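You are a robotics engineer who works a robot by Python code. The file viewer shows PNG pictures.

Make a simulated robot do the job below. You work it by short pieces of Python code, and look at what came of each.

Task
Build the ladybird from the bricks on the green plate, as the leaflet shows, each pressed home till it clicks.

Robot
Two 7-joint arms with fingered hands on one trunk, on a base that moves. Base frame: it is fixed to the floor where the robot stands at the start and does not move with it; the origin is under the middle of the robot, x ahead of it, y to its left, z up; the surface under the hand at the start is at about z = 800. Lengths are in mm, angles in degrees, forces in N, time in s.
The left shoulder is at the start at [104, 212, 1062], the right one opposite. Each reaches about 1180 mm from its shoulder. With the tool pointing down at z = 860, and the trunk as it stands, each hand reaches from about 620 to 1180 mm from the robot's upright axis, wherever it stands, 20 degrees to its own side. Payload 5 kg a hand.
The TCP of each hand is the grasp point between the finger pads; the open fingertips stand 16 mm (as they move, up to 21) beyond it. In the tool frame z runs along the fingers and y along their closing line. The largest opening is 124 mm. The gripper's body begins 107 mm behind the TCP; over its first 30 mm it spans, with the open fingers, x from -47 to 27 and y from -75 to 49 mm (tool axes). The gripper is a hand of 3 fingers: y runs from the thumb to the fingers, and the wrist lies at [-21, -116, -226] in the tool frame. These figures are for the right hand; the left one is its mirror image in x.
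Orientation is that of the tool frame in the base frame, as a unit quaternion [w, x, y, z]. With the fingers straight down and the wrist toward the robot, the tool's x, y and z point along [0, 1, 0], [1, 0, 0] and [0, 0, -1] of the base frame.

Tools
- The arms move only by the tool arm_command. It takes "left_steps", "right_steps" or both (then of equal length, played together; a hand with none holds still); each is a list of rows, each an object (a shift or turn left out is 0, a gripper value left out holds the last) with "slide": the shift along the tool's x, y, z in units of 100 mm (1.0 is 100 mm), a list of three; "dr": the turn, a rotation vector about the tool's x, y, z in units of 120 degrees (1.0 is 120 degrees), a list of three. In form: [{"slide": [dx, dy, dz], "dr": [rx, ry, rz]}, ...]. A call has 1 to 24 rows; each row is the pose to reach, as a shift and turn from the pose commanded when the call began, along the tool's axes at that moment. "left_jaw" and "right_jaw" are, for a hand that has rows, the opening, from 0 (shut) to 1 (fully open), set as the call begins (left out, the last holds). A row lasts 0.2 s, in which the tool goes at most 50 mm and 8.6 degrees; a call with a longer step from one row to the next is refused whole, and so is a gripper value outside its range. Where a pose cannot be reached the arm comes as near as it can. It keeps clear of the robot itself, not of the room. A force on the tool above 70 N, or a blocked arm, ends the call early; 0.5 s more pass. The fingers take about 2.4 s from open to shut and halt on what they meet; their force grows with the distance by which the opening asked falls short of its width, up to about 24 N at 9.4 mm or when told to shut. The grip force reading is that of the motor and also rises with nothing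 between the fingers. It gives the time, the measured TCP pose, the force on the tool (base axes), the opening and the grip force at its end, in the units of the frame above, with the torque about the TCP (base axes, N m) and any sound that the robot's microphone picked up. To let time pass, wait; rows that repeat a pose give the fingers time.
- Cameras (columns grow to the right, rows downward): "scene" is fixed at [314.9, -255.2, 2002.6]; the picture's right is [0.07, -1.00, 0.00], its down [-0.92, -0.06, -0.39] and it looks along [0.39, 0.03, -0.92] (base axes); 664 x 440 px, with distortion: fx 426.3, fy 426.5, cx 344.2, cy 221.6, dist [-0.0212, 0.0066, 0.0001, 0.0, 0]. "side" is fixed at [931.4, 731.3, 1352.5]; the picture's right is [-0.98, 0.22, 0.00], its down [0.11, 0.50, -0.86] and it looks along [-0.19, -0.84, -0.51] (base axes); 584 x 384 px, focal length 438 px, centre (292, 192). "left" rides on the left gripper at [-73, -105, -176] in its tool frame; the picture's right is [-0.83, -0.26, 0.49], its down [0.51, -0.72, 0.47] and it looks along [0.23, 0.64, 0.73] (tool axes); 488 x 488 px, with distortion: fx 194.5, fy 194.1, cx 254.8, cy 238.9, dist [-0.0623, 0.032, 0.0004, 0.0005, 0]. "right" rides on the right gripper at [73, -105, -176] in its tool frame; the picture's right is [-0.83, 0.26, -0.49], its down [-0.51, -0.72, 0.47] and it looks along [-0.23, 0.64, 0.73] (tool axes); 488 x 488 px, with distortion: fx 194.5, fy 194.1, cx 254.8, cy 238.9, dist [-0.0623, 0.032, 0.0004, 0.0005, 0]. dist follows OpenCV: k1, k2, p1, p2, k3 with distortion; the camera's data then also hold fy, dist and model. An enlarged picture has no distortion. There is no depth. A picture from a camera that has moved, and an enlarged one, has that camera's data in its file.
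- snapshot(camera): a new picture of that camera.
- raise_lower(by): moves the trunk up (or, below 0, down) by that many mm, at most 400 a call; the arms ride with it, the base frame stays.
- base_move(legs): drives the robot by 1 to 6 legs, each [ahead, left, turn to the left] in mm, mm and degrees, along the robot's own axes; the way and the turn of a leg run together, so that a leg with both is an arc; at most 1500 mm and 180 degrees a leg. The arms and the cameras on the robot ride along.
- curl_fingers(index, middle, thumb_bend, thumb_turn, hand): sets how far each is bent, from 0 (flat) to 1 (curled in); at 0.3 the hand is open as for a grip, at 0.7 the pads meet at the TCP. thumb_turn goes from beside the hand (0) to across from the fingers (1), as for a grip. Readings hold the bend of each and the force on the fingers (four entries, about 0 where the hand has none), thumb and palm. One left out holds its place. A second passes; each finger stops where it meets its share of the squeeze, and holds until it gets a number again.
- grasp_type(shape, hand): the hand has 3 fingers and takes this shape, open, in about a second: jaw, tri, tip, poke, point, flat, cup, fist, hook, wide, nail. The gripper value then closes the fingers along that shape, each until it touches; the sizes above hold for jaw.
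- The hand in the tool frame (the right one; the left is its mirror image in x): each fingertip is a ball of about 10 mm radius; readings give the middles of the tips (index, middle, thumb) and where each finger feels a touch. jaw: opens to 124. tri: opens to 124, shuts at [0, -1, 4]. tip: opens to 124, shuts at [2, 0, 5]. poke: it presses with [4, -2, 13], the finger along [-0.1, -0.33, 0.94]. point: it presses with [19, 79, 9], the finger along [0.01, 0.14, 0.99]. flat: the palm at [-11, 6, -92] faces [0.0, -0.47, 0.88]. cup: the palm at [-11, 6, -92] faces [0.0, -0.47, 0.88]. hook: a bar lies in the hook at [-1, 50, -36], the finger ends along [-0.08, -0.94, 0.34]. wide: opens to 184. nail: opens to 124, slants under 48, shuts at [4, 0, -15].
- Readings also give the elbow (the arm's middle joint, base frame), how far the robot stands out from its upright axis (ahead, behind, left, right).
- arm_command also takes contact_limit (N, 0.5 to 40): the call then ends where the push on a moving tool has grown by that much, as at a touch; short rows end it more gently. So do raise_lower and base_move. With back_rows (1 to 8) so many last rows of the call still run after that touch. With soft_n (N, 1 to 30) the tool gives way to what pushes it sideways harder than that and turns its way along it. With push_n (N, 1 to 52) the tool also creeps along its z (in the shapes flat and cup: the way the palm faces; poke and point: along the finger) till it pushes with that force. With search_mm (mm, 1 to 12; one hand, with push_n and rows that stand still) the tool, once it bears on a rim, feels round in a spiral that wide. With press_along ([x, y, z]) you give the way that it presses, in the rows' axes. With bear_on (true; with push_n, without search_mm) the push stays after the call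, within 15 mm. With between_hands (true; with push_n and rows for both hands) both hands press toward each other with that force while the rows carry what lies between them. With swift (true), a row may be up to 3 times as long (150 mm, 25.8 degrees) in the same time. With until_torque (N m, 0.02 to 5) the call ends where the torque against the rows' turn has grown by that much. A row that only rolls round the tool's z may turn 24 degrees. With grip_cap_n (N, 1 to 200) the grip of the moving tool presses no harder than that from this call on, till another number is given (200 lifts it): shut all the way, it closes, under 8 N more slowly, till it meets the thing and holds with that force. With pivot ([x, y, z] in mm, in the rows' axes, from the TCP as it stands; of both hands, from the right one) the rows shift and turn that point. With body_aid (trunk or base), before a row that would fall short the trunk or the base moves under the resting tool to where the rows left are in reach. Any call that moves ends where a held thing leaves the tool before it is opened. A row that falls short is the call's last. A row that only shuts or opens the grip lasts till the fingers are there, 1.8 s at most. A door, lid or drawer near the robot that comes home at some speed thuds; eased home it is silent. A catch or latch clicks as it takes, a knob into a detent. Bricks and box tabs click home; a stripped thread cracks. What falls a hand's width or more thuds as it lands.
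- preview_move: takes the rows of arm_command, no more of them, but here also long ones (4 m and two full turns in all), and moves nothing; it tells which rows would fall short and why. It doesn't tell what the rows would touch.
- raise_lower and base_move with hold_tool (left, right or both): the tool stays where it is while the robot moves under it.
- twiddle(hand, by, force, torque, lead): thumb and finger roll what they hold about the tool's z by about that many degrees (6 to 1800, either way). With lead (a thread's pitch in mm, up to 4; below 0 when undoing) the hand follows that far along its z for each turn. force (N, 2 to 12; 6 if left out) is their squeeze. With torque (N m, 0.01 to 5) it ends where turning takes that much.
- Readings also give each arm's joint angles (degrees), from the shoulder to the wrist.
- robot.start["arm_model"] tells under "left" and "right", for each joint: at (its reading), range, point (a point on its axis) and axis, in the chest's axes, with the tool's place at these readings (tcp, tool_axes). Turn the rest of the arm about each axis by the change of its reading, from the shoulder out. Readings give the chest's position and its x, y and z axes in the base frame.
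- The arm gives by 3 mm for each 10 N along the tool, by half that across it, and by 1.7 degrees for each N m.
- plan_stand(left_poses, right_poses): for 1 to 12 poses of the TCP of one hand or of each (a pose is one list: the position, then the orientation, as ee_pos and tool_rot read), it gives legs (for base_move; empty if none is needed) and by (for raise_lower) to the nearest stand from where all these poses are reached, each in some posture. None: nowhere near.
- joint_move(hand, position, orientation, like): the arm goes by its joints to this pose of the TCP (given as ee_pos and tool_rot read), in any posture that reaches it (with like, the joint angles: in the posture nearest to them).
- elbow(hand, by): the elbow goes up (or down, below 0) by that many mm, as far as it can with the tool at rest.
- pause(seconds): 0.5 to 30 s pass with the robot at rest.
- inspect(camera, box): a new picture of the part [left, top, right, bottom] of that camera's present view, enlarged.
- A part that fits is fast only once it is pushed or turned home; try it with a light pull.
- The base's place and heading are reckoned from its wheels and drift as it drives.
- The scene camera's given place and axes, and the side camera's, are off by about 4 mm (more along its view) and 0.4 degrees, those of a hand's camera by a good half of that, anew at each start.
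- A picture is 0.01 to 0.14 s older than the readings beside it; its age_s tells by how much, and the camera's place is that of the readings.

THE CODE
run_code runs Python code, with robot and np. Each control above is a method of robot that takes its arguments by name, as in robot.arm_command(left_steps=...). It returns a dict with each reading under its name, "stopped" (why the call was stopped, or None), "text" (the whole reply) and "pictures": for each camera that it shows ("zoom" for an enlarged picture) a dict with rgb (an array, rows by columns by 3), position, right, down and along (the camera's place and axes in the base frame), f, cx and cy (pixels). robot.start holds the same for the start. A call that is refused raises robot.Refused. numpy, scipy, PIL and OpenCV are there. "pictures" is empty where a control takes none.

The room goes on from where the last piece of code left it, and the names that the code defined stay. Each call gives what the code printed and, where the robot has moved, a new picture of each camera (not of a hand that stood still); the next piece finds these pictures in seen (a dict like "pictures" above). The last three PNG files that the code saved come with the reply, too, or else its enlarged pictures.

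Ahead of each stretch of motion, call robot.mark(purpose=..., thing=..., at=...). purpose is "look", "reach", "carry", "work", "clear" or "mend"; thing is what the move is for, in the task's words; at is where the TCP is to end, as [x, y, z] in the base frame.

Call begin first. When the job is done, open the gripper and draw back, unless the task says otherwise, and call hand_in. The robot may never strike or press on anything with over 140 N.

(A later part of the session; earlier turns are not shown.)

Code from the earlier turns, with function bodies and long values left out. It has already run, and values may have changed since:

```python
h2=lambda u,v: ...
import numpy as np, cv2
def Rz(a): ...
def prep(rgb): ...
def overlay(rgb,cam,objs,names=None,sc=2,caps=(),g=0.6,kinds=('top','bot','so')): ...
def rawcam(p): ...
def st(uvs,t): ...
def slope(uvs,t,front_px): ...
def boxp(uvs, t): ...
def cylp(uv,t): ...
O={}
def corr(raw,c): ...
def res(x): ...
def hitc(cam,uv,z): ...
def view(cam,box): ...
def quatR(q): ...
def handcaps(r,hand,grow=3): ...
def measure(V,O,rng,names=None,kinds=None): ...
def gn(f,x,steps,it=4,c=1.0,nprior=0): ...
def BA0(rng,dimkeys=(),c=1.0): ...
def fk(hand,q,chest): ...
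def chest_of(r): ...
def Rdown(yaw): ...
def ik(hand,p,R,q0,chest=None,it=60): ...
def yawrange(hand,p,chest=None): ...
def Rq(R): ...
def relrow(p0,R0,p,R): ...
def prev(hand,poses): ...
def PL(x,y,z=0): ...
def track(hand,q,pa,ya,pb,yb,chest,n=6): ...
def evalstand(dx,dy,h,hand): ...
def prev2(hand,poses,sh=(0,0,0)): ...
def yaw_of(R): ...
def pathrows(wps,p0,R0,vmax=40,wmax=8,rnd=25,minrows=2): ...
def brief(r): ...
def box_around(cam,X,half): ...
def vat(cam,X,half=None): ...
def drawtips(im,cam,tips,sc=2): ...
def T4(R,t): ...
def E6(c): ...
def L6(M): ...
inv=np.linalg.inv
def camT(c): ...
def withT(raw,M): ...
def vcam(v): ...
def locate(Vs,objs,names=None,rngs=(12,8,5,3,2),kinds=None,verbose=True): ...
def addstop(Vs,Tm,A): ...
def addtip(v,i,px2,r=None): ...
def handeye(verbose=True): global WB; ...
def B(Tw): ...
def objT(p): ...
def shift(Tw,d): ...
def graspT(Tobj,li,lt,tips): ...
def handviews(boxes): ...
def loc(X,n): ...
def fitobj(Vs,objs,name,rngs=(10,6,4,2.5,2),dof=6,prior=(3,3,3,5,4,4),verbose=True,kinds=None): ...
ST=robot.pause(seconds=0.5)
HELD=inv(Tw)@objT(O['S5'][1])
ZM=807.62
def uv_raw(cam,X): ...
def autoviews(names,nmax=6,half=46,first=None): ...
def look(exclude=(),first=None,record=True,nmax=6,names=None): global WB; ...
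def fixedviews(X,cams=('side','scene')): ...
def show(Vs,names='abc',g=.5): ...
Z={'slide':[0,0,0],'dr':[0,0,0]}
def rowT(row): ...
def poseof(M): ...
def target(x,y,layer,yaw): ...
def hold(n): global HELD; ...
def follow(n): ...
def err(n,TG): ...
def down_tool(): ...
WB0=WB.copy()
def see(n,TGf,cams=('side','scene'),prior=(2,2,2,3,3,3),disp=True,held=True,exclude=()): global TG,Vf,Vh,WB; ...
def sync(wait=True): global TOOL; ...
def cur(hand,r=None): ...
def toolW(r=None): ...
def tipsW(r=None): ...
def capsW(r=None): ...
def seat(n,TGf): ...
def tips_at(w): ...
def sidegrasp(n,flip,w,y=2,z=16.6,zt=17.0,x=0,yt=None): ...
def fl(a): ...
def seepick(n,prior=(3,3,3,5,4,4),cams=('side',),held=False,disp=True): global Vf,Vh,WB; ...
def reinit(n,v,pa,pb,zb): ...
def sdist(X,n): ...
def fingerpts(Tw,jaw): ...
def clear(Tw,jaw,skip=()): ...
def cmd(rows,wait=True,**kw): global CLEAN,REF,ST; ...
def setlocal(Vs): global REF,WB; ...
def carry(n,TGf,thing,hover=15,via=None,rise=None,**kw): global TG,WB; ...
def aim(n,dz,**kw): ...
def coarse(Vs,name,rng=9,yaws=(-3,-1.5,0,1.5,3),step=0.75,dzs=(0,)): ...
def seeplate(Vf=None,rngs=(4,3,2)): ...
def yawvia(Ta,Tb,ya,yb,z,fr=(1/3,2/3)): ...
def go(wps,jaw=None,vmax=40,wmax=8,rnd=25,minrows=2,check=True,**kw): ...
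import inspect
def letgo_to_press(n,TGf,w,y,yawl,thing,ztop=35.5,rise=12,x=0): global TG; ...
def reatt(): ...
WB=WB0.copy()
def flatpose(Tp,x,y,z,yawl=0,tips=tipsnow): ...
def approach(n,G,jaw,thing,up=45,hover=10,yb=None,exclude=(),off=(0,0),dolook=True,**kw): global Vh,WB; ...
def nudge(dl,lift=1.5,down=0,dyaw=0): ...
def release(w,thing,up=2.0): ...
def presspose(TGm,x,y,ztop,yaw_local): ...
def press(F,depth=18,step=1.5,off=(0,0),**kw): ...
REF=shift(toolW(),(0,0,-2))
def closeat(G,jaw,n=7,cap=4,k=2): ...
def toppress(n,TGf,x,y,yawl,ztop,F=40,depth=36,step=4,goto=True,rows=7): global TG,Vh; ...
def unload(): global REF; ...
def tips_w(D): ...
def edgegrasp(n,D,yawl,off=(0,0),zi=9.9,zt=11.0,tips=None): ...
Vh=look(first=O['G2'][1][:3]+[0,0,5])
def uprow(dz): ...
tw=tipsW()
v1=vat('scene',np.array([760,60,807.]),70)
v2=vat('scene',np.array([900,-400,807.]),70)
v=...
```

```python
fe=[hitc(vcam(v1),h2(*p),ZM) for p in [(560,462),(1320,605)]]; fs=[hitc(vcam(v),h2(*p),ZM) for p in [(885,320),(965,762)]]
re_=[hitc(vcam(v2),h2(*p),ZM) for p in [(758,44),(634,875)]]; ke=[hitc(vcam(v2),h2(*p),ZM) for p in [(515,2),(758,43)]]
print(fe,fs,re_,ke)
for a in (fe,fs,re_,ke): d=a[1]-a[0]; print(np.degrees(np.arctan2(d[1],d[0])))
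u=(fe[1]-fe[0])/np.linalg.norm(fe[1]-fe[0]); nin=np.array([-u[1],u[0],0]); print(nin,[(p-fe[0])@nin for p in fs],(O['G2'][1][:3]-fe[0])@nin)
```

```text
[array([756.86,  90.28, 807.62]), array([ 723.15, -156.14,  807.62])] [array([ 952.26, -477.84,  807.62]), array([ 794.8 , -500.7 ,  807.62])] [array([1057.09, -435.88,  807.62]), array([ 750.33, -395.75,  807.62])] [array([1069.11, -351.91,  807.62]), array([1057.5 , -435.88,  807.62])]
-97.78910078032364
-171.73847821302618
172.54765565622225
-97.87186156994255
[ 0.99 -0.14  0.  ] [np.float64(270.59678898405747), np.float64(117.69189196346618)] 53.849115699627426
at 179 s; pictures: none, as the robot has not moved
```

```python
EDGE=fe[0].copy(); NIN=nin.copy()
def slidepose(T0,c0,c1,dyaw): return T4(np.eye(3),c1)@T4(Rz(dyaw),[0,0,0])@T4(np.eye(3),-c0)@T0
c0=O['G2'][1][:3].copy(); c1=c0-NIN*((c0-EDGE)@NIN-5.5); dy=-97.8-O['G2'][1][3]
A1=slidepose(REF,c0,c0+(c1-c0)*.38,dy*.6); A2=slidepose(REF,c0,c1,dy)
robot.mark(purpose='work',thing='grey plate',at=fl(B(A2)[0]))
go([B(A1),B(A2)],vmax=8,wmax=7,rnd=10)
O['G2'][1]=np.r_[c1,-97.8,0,0]
Vf=fixedviews(c1); print(coarse(Vf,'G2',rng=7,yaws=np.arange(-10,10.1,1))); fitobj(Vf,O,'G2',dof=3); print((O['G2'][1][:3]-EDGE)@NIN); show(Vf)
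```

```text
t 182.4 pos [759.2, 53.9, 825.5] yaw -97.8 F [0.3, -0.1, 5.2] w 48.8 gf 0.3 ff [5.1, 0.0, 0.0, 0.0, 1.3, 0.0] tips [[0.1, 33.2, 4.6], [-0.3, -33.5, 4.0]] elb [466.8, 462.0, 1057.0] | left_touch: [[-1.2, 33.4, 12.4], -, [0.3, -27.9, 9.8]] / turn: [130.0, -200.0]
[-3.25 -5.5   0.    9.    0.    0.  ]
fit G2 [754.85  55.39 807.61 -89.23   0.     0.  ] n [487, 459] med 0.16 inl 0.92 sd [0.02 0.03 0.05]
2.7414597785658263
at 182 s; pictures: scene, left, side, a.png, b.png
```

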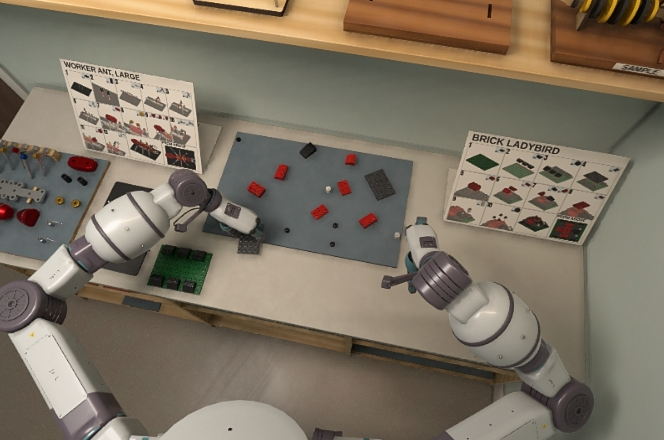

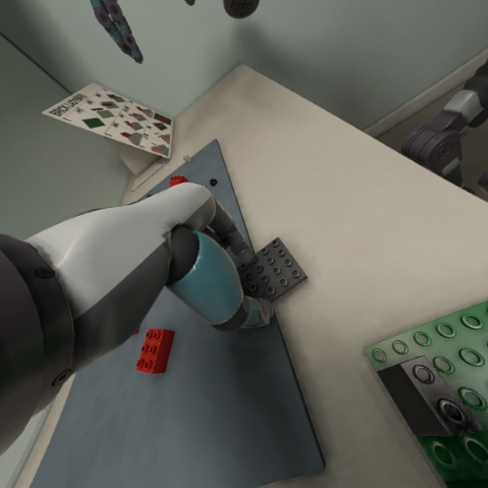

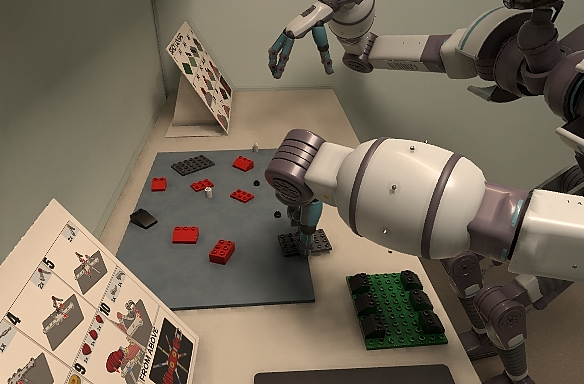

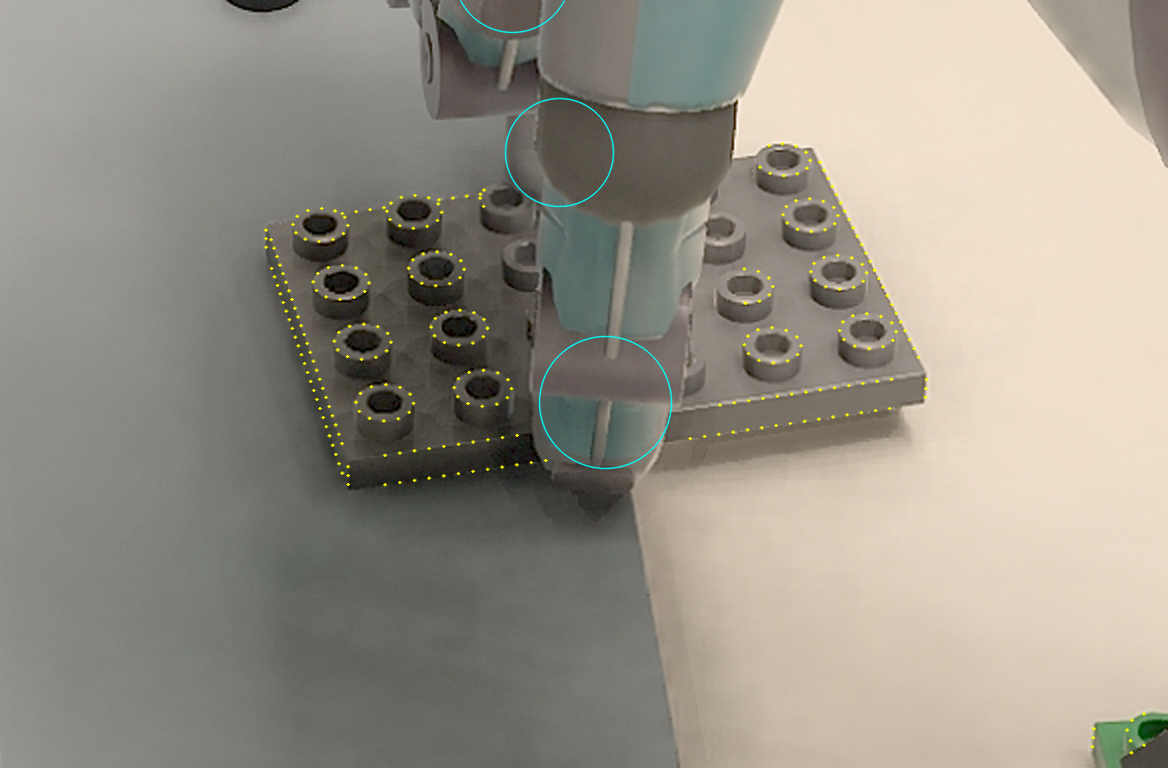

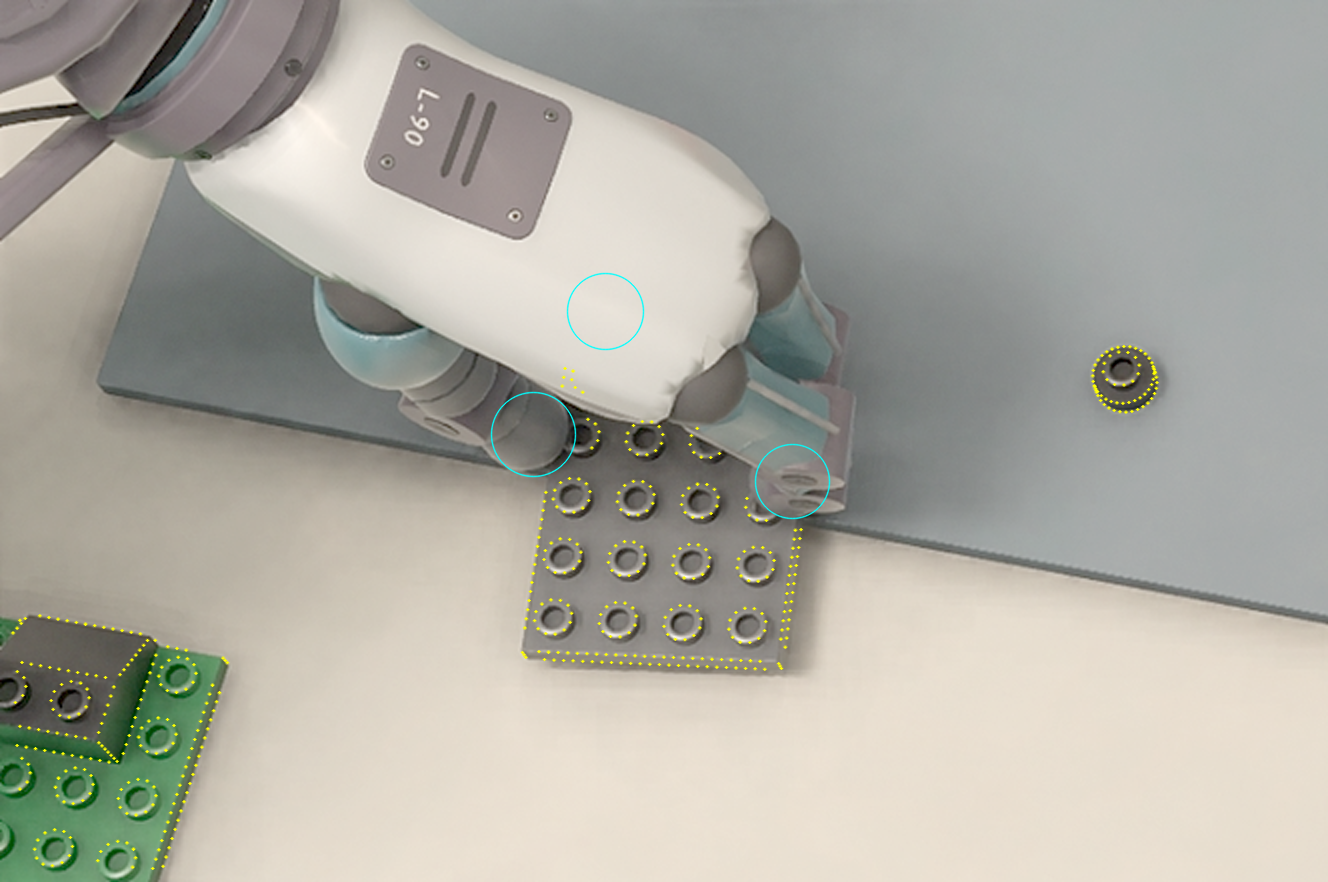

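```python
c0=O['G2'][1][:3].copy(); c1=c0+NIN*2.5
go([B(slidepose(REF,c0,c1,-8.5))],vmax=4,wmax=4,check=False)
O['G2'][1]=np.r_[c1,-97,0,0]
Vf=fixedviews(c1); print(coarse(Vf,'G2',rng=4,yaws=np.arange(-6,6.1,1))); fitobj(Vf,O,'G2',dof=3); print((O['G2'][1][:3]-EDGE)@NIN); show(Vf[:1])
```

```text
t 183.5 pos [763.2, 53.6, 824.6] yaw -106.0 F [-1.2, -0.6, 4.3] w 48.4 gf 0.3 ff [4.5, 0.0, 0.0, 0.0, 1.5, 0.1] tips [[0.1, 33.2, 4.6], [-0.3, -33.5, 4.0]] elb [480.7, 449.2, 1050.2] | left_touch: [[-1.6, 32.6, 13.7], -, [1.3, -29.2, 9.9]] / turn: [120.0, -210.0]
[-1.   0.5  0.   1.   0.   0. ]
fit G2 [756.81  55.28 807.61 -96.15   0.     0.  ] n [521, 425] med 0.15 inl 0.91 sd [0.02 0.03 0.05]
4.698925541021687
at 183 s; pictures: scene, left, side, a.png
```

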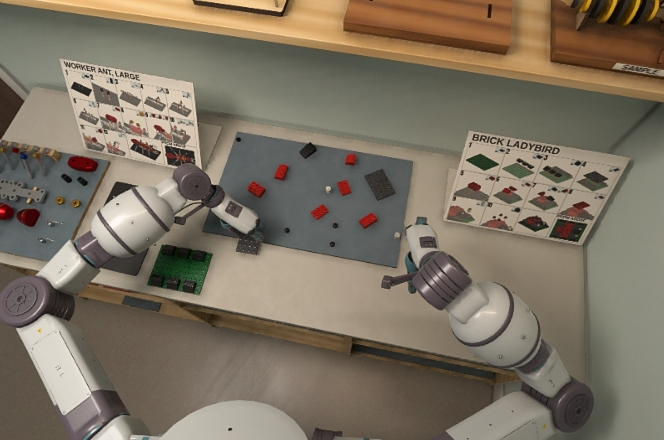

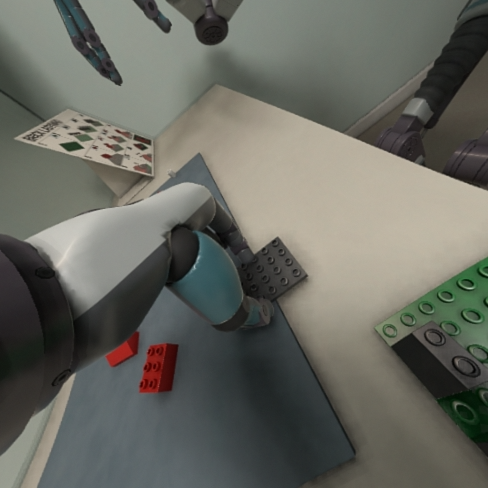

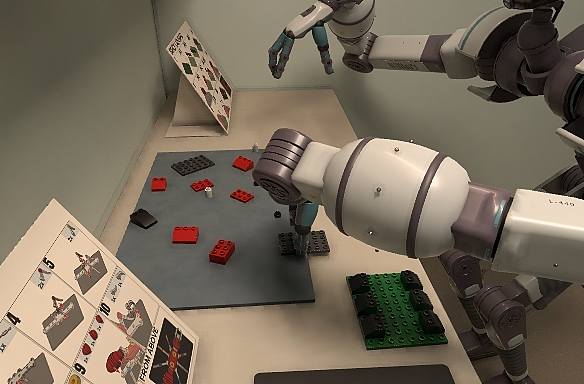

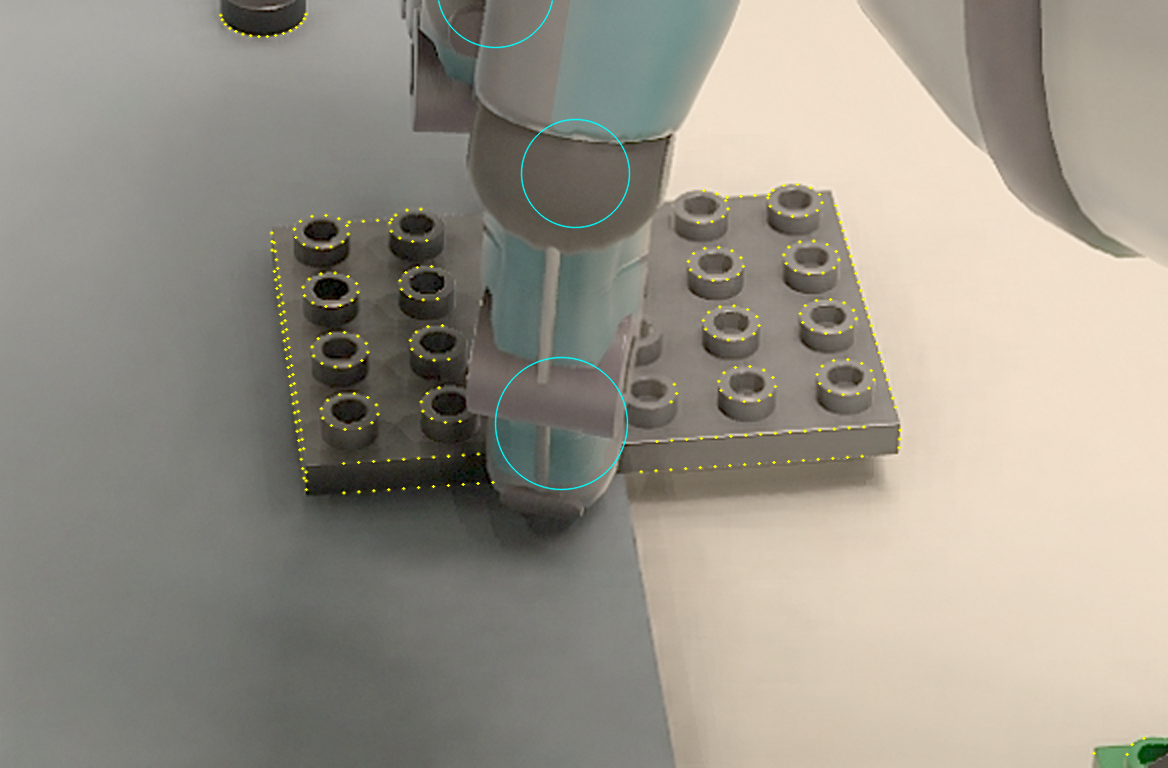

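```python
T80=(np.array([-.3,39.2,4.8]),np.array([0.2,-40.8,3.7]))
G=edgegrasp('G2',80,0,off=(0,-17),zi=2.8,zt=3.6,tips=T80)
robot.mark(purpose='reach',thing='grey plate',at=fl(B(G)[0]))
p0,R0=B(REF); w=[shift(REF,(0,0,5)),shift(REF,(0,0,8)),shift(REF,(0,0,9))]
poses=[B(x) for x in w]+pathrows([B(shift(G,(0,0,15))),B(shift(G,(0,0,10)))],*B(w[-1]),8,6,3,2)
cmd([relrow(p0,R0,*q) for q in poses],left_jaw=75/124)
seepick('G2',disp=False); print('to go',G[:3,3]-toolW()[:3,3],(O['G2'][1][:3]-EDGE)@NIN,[(x-EDGE)@NIN for x in tipsW()[[0,2]]]); show([Vh[0],Vf[0]])
```

```text
t 185.4 pos [741.2, 51.6, 822.2] yaw -96.0 F [-0.5, -0.7, -0.4] w 71.5 gf 0.0 ff [0.0, 0.0, 0.0, 0.0, 0.0, 0.1] tips [[-0.5, 46.4, 5.4], [0.2, -48.0, 4.4]] elb [454.3, 472.7, 1058.1] | turn: [140.0, -200.0]
locate n 679 med 0.22 inl 0.90 [-0.06  0.01  0.07 -0.47  0.29  0.63]
fit G2 [757.4   53.45 805.68 -98.31  -0.15  -0.08] n [177, 492] med 0.36 inl 0.76 sd [0.04 0.09 0.08 0.08 0.09 0.1 ]
tips [[47.1, -16.6, 12.1], [-47.3, -19.8, 12.5]]
to go [ 0.41  0.9  -7.77] 5.5335579179449 [np.float64(-11.558648484732943), np.float64(-13.821351734454458)]
at 185 s; pictures: scene, left, side, a.png, b.png
```

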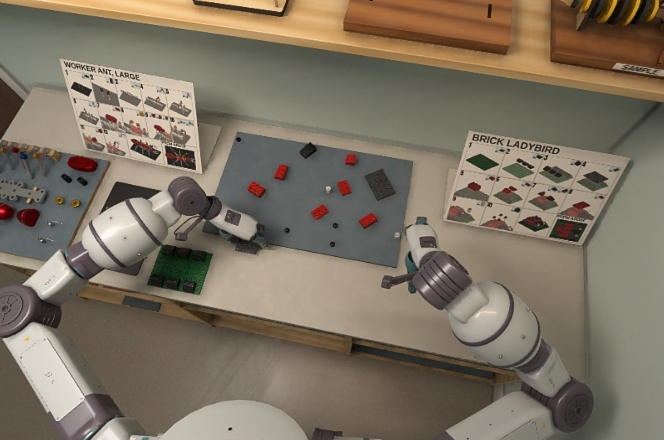

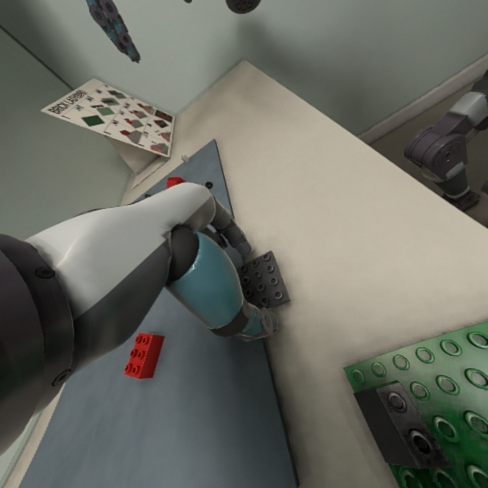

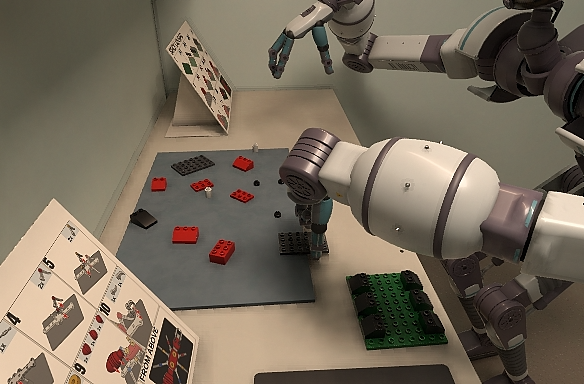

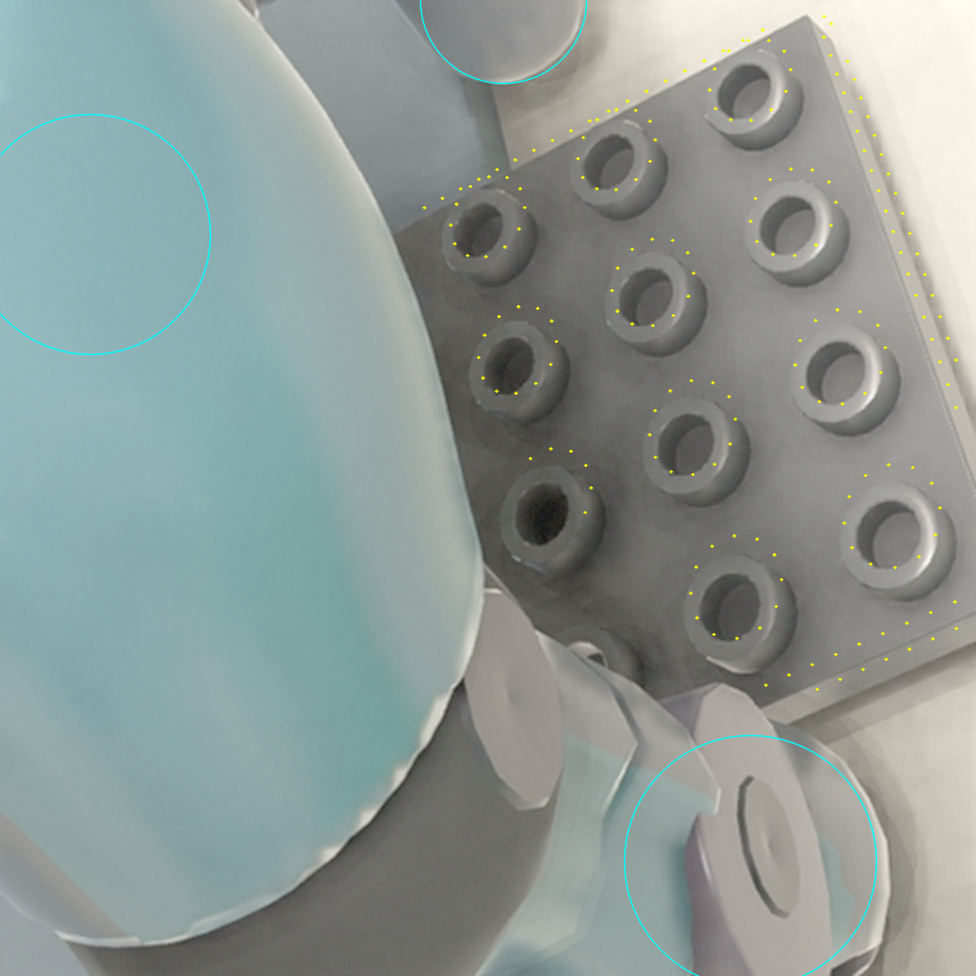

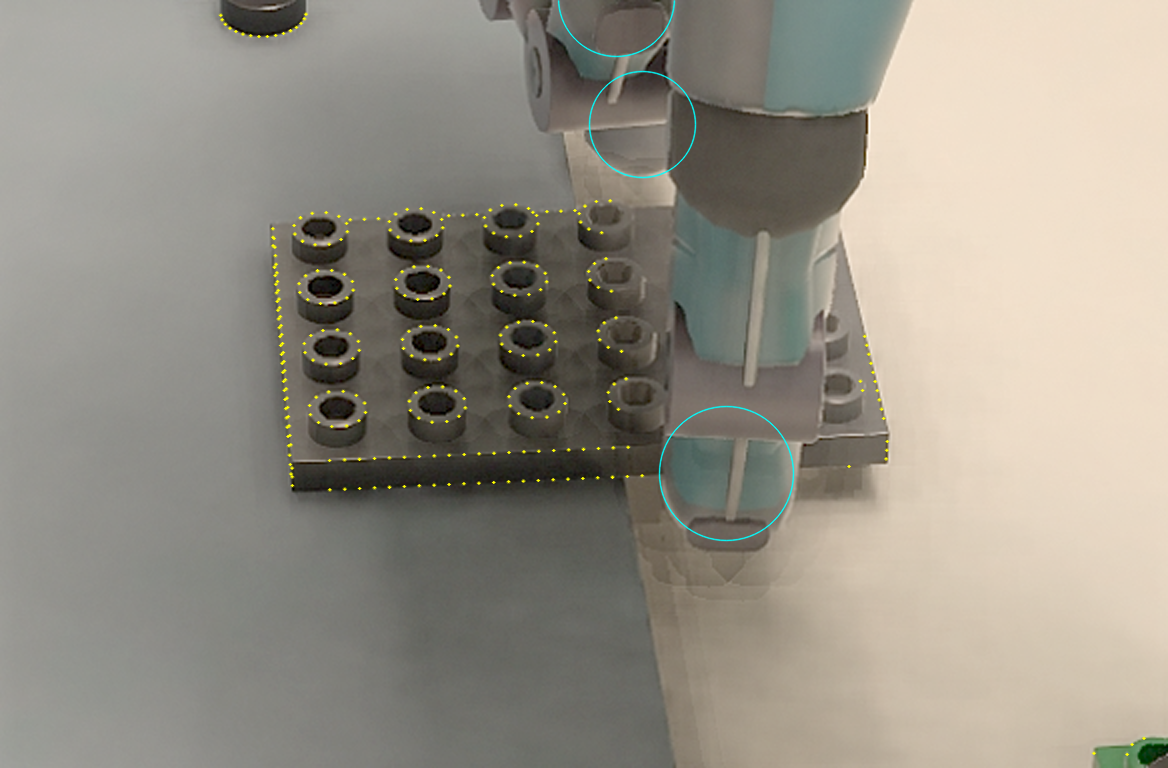

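```python
O['G2'][1]=np.array([757.9,56.3,ZM,-98.3,0,0]); Vf=fixedviews(O['G2'][1][:3]); fitobj(Vf,O,'G2',dof=3,rngs=(4,3,2))
Vh=look(first=O['G2'][1][:3]+[-15,0,5]); fitobj([Vh[0]]+Vf,O,'G2',dof=3,rngs=(3,2))
G=edgegrasp('G2',80,0,off=(0,-17),zi=2.8,zt=3.6,tips=T80)
print(loc(tipsW(),'G2')[[0,2]].round(1).tolist(),'to go',G[:3,3]-toolW()[:3,3],(O['G2'][1][:3]-EDGE)@NIN,[(x-EDGE)@NIN for x in tipsW()[[0,2]]]); show([Vh[0]])
```

```text
fit G2 [757.98  55.74 807.62 -98.13   0.     0.  ] n [485, 340] med 0.18 inl 0.89 sd [0.03 0.03 0.05]
locate n 1028 med 0.23 inl 0.89 [-0.06  0.01  0.07 -0.47  0.26  0.63]
fit G2 [758.01  55.76 807.62 -98.14   0.     0.  ] n [343, 485, 339] med 0.20 inl 0.89 sd [0.02 0.02 0.03]
[[49.4, -17.1, 10.2], [-45.0, -19.9, 10.4]] to go [ 1.69  1.98 -7.78] 5.8245696783359024 [np.float64(-11.583889821991878), np.float64(-13.845701979743318)]
at 185 s; pictures: a.png
```

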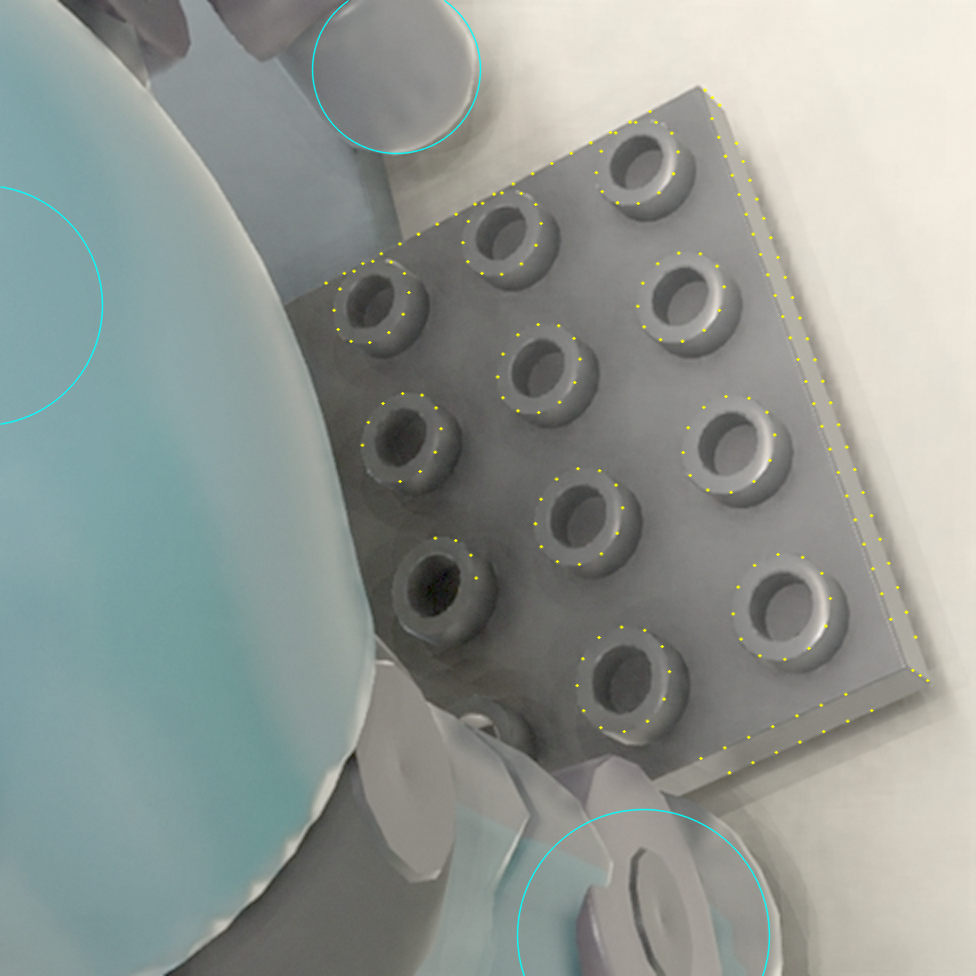

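```python
G=edgegrasp('G2',80,0,off=(0,-18),zi=3.0,zt=3.7,tips=T80)
go([B(shift(G,(0,0,4))),B(G)],vmax=4,rnd=2,check=False)
Vh=look(first=O['G2'][1][:3]+[-15,0,5]); print(loc(tipsW(),'G2')[[0,2]].round(1).tolist())
tl=loc(tipsW(),'G2')[[0,2]]
if np.abs(tl[:,2]-[3,3.6]).max()<1.6 and ST['left_contact_force'][2]<3:
    cmd([Z]*5,left_jaw=54/124,grip_cap_n=5)
    seepick('G2',disp=False)
show([Vh[0],fixedviews(O['G2'][1][:3]+[-15,0,0],('side',))[0]])
```

```text
t 186.3 pos [741.0, 51.9, 817.9] yaw -97.8 F [-0.5, 0.6, 0.1] w 71.5 gf 0.0 ff [0.0, 0.0, 0.1, 0.1, 0.0, 0.0] tips [[-0.5, 46.4, 5.4], [0.2, -48.0, 4.4]] elb [455.7, 466.6, 1052.3] | turn: [140.0, -200.0]
locate n 1032 med 0.29 inl 0.85 [ 0.07  0.   -0.04 -1.6   0.59 -0.08]
[[47.6, -17.8, 4.0], [-46.8, -17.7, 5.0]]
t 188.1 pos [741.0, 51.9, 817.7] yaw -97.8 F [0.8, -0.3, 1.0] w 59.2 gf 5.3 ff [4.6, 0.0, 0.1, 0.0, 4.4, 0.0] tips [[-0.3, 39.3, 5.0], [-0.3, -40.3, 4.1]] elb [455.7, 466.6, 1052.3] | left_mean force: [0.06, 0.04, 0.06] / left_touch: [[0.1, 31.6, 5.0], -, [-1.0, -31.9, 4.0]] / turn: [140.0, -200.0]
locate n 657 med 0.20 inl 0.87 [ 0.09  0.04 -0.05 -1.61  0.71 -0.23]
fit G2 [758.73  55.97 808.64 -97.65   0.13  -0.41] n [191, 475] med 0.46 inl 0.69 sd [0.03 0.09 0.09 0.08 0.1  0.1 ]
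tips [[40.5, -18.7, 3.5], [-39.1, -18.6, 4.2]]
at 188 s; pictures: scene, left, side, a.png, b.png
```

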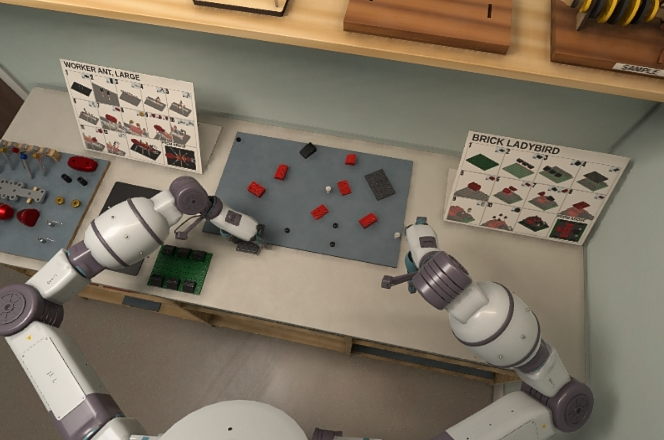

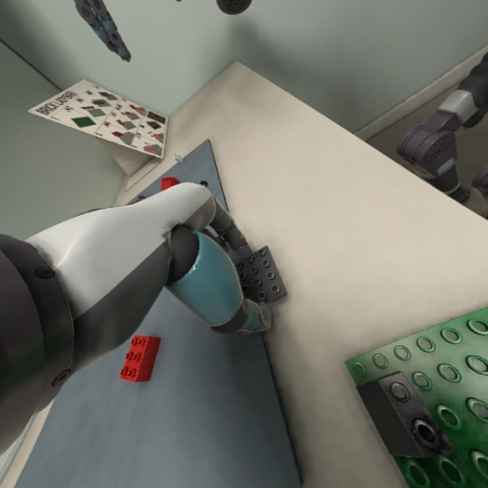

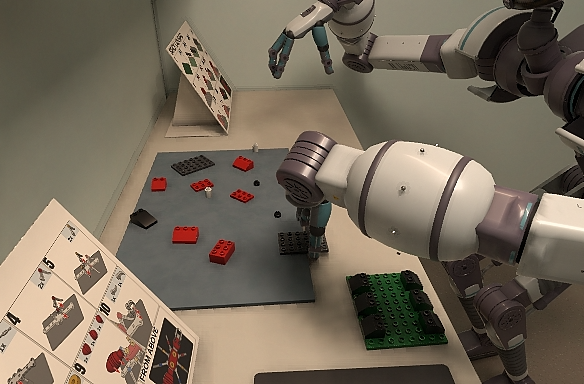

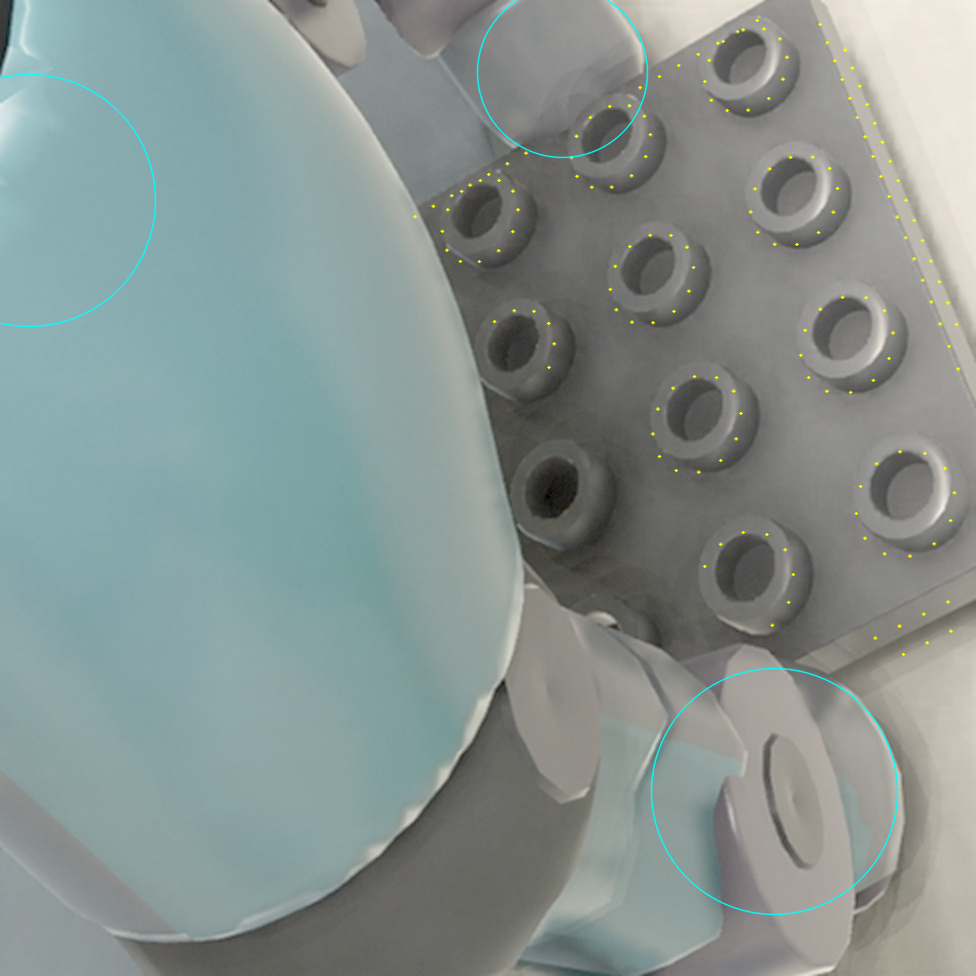

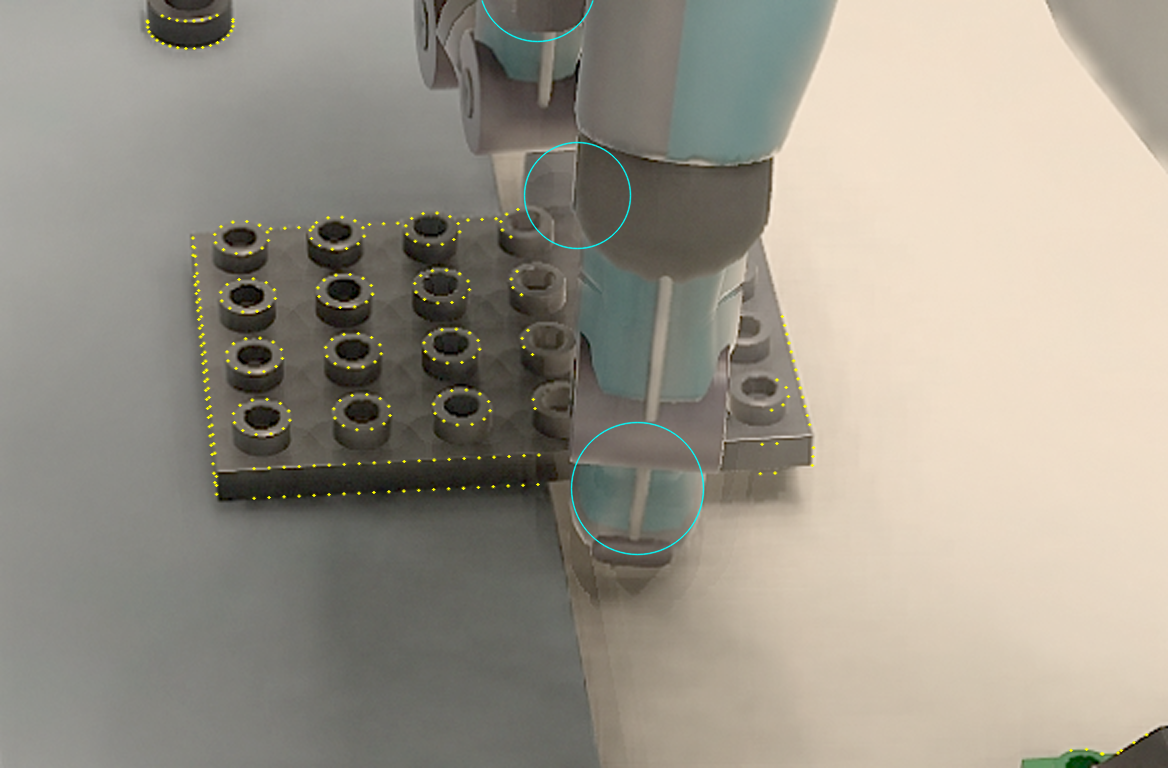

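```python
O['G2'][1]=np.array([758,55.8,ZM,-98.1,0,0]); coarse([Vh[0]]+Vf,'G2',rng=2.5,yaws=(-1.5,-.75,0,.75,1.5),step=.5); fitobj([Vh[0]]+Vf,O,'G2',dof=3,rngs=(2.5,2)); hold('G2'); print(loc(tipsW(),'G2')[[0,2]].round(1).tolist())
TGf=(-32,0,1,0); TG=target(*TGf)
robot.mark(purpose='carry',thing='grey plate',at=fl(B(shift(TG,(0,0,3.4))@inv(HELD))[0]))
go([B(shift(REF,(0,0,12)))],vmax=6,check=False)
def seeheld(n,cams=('side','scene'),rngs=(4,3,2),prior=(1.5,1.5,1.5,2,3,3),first=None):
    global Vh,Vf,WB
    WB=WB0.copy(); follow(n)
    Vh=look(exclude=[n],first=tipsW()[[0,2]].mean(0) if first is None else first); follow(n)
    Vf=fixedviews(O[n][1][:3],cams); fitobj([Vh[0]]+Vf,O,n,rngs=rngs,prior=prior); hold(n); print('tips',loc(tipsW(),n)[[0,2]].round(1).tolist())
seeheld('G2',rngs=(6,4,3,2)); show([Vh[0],Vf[0]])
```

```text
fit G2 [758.49  54.18 807.62 -97.28   0.     0.  ] n [292, 474] med 0.25 inl 0.88 sd [0.02 0.02 0.04]
[[38.6, -19.0, 4.3], [-41.0, -18.4, 5.2]]
t 189.3 pos [741.9, 52.7, 828.9] yaw -97.8 F [0.3, 0.2, 0.6] w 59.2 gf 4.3 ff [4.5, 0.1, 0.0, 0.0, 4.5, 0.0] tips [[0.5, 39.1, 4.8], [-0.3, -40.3, 4.1]] elb [457.1, 467.8, 1056.1] | left_touch: [[0.6, 31.5, 4.9], -, [-0.3, -32.0, 3.5]] / turn: [140.0, -200.0]
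locate n 649 med 0.30 inl 0.82 [ 0.11 -0.1   0.06  0.62  2.01  0.2 ]
fit G2 [758.09  54.8  817.66 -96.99   0.32   3.32] n [307, 479, 315] med 0.23 inl 0.91 sd [0.02 0.04 0.04 0.05 0.07 0.06]
tips [[38.7, -18.3, 4.1], [-40.7, -18.2, 4.9]]
at 189 s; pictures: scene, left, side, a.png, b.png
```

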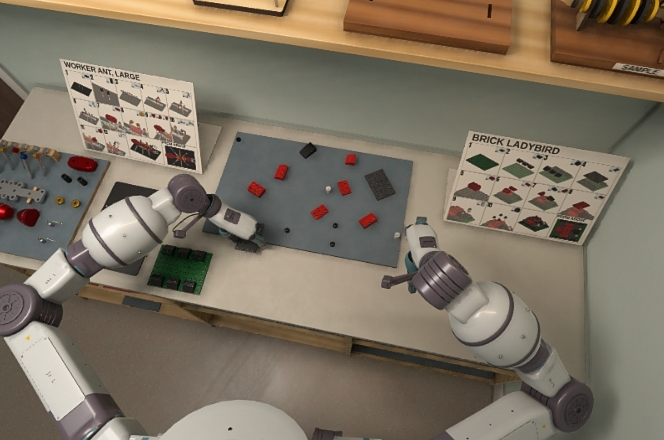

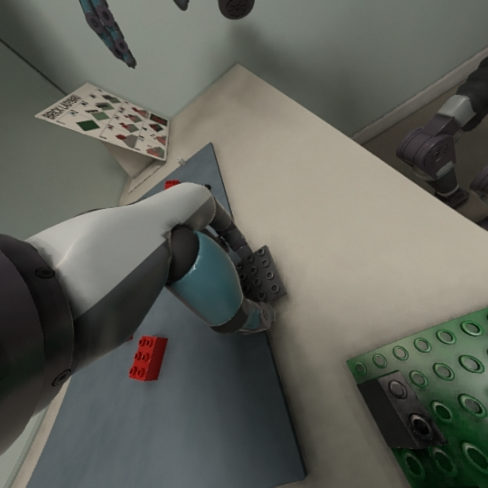

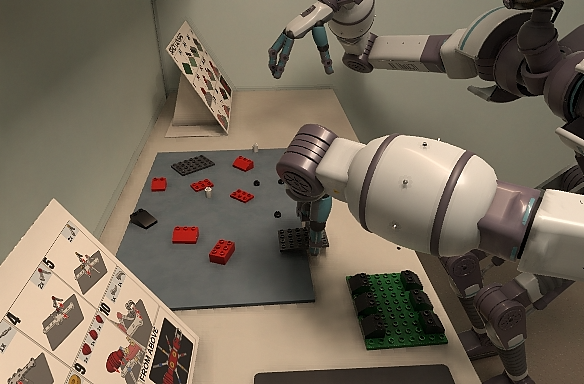

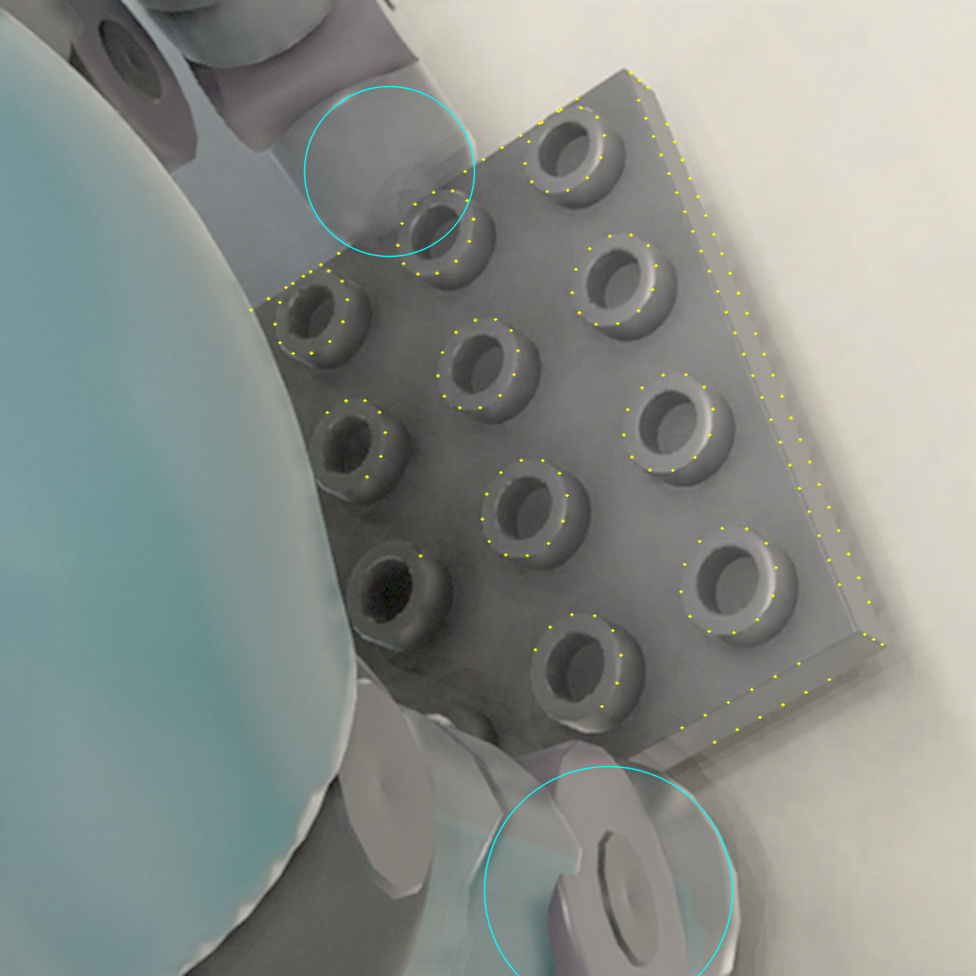

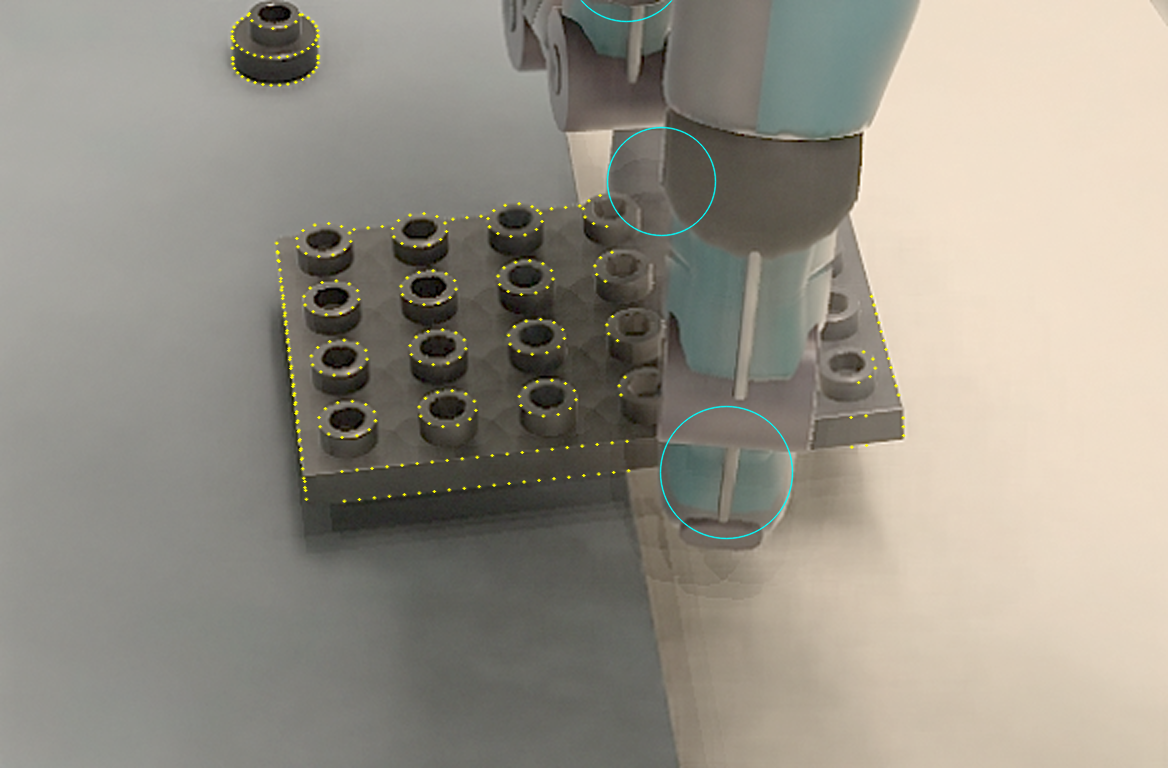

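```python
TOP=38
r=carry('G2',TGf,'grey plate',hover=20,jaw=45/124,grip_cap_n=9)
seeplate(); TG=target(*TGf); seeheld('G2',rngs=(8,6,4,3,2),prior=(2,2,2,2,6,6)); print('ERR',err('G2',TG)); show([Vh[0]]+Vf)
```

```text
t 191.8 pos [636.6, 279.9, 855.1] yaw -97.7 F [0.2, 0.7, 0.2] w 58.9 gf 9.5 ff [7.8, 0.1, 0.1, 0.0, 7.9, 0.0] tips [[0.5, 39.1, 4.8], [-0.3, -40.3, 4.1]] elb [257.8, 574.9, 1062.3] | left_touch: [[0.3, 32.1, 4.9], -, [-1.1, -32.5, 3.5]] / turn: [120.0, -210.0]
fit green [650.06 249.46 799.77 -97.07   0.     0.  ] n [750, 1155] med 0.21 inl 0.87 sd [0.02 0.02 0.02]
locate n 1590 med 0.23 inl 0.89 [-0.01 -0.01  0.17  0.91 -0.37 -0.41]
fit G2 [653.11 280.35 844.99 -97.72   0.1    1.41] n [353, 603, 335] med 0.22 inl 0.93 sd [0.02 0.02 0.03 0.03 0.05 0.04]
tips [[38.9, -17.6, 4.1], [-40.5, -18.6, 5.0]]
ERR [ 0.97 -0.78 19.62 -0.65 -1.41 -0.07]
at 192 s; pictures: scene, left, side, a.png, b.png, c.png
```

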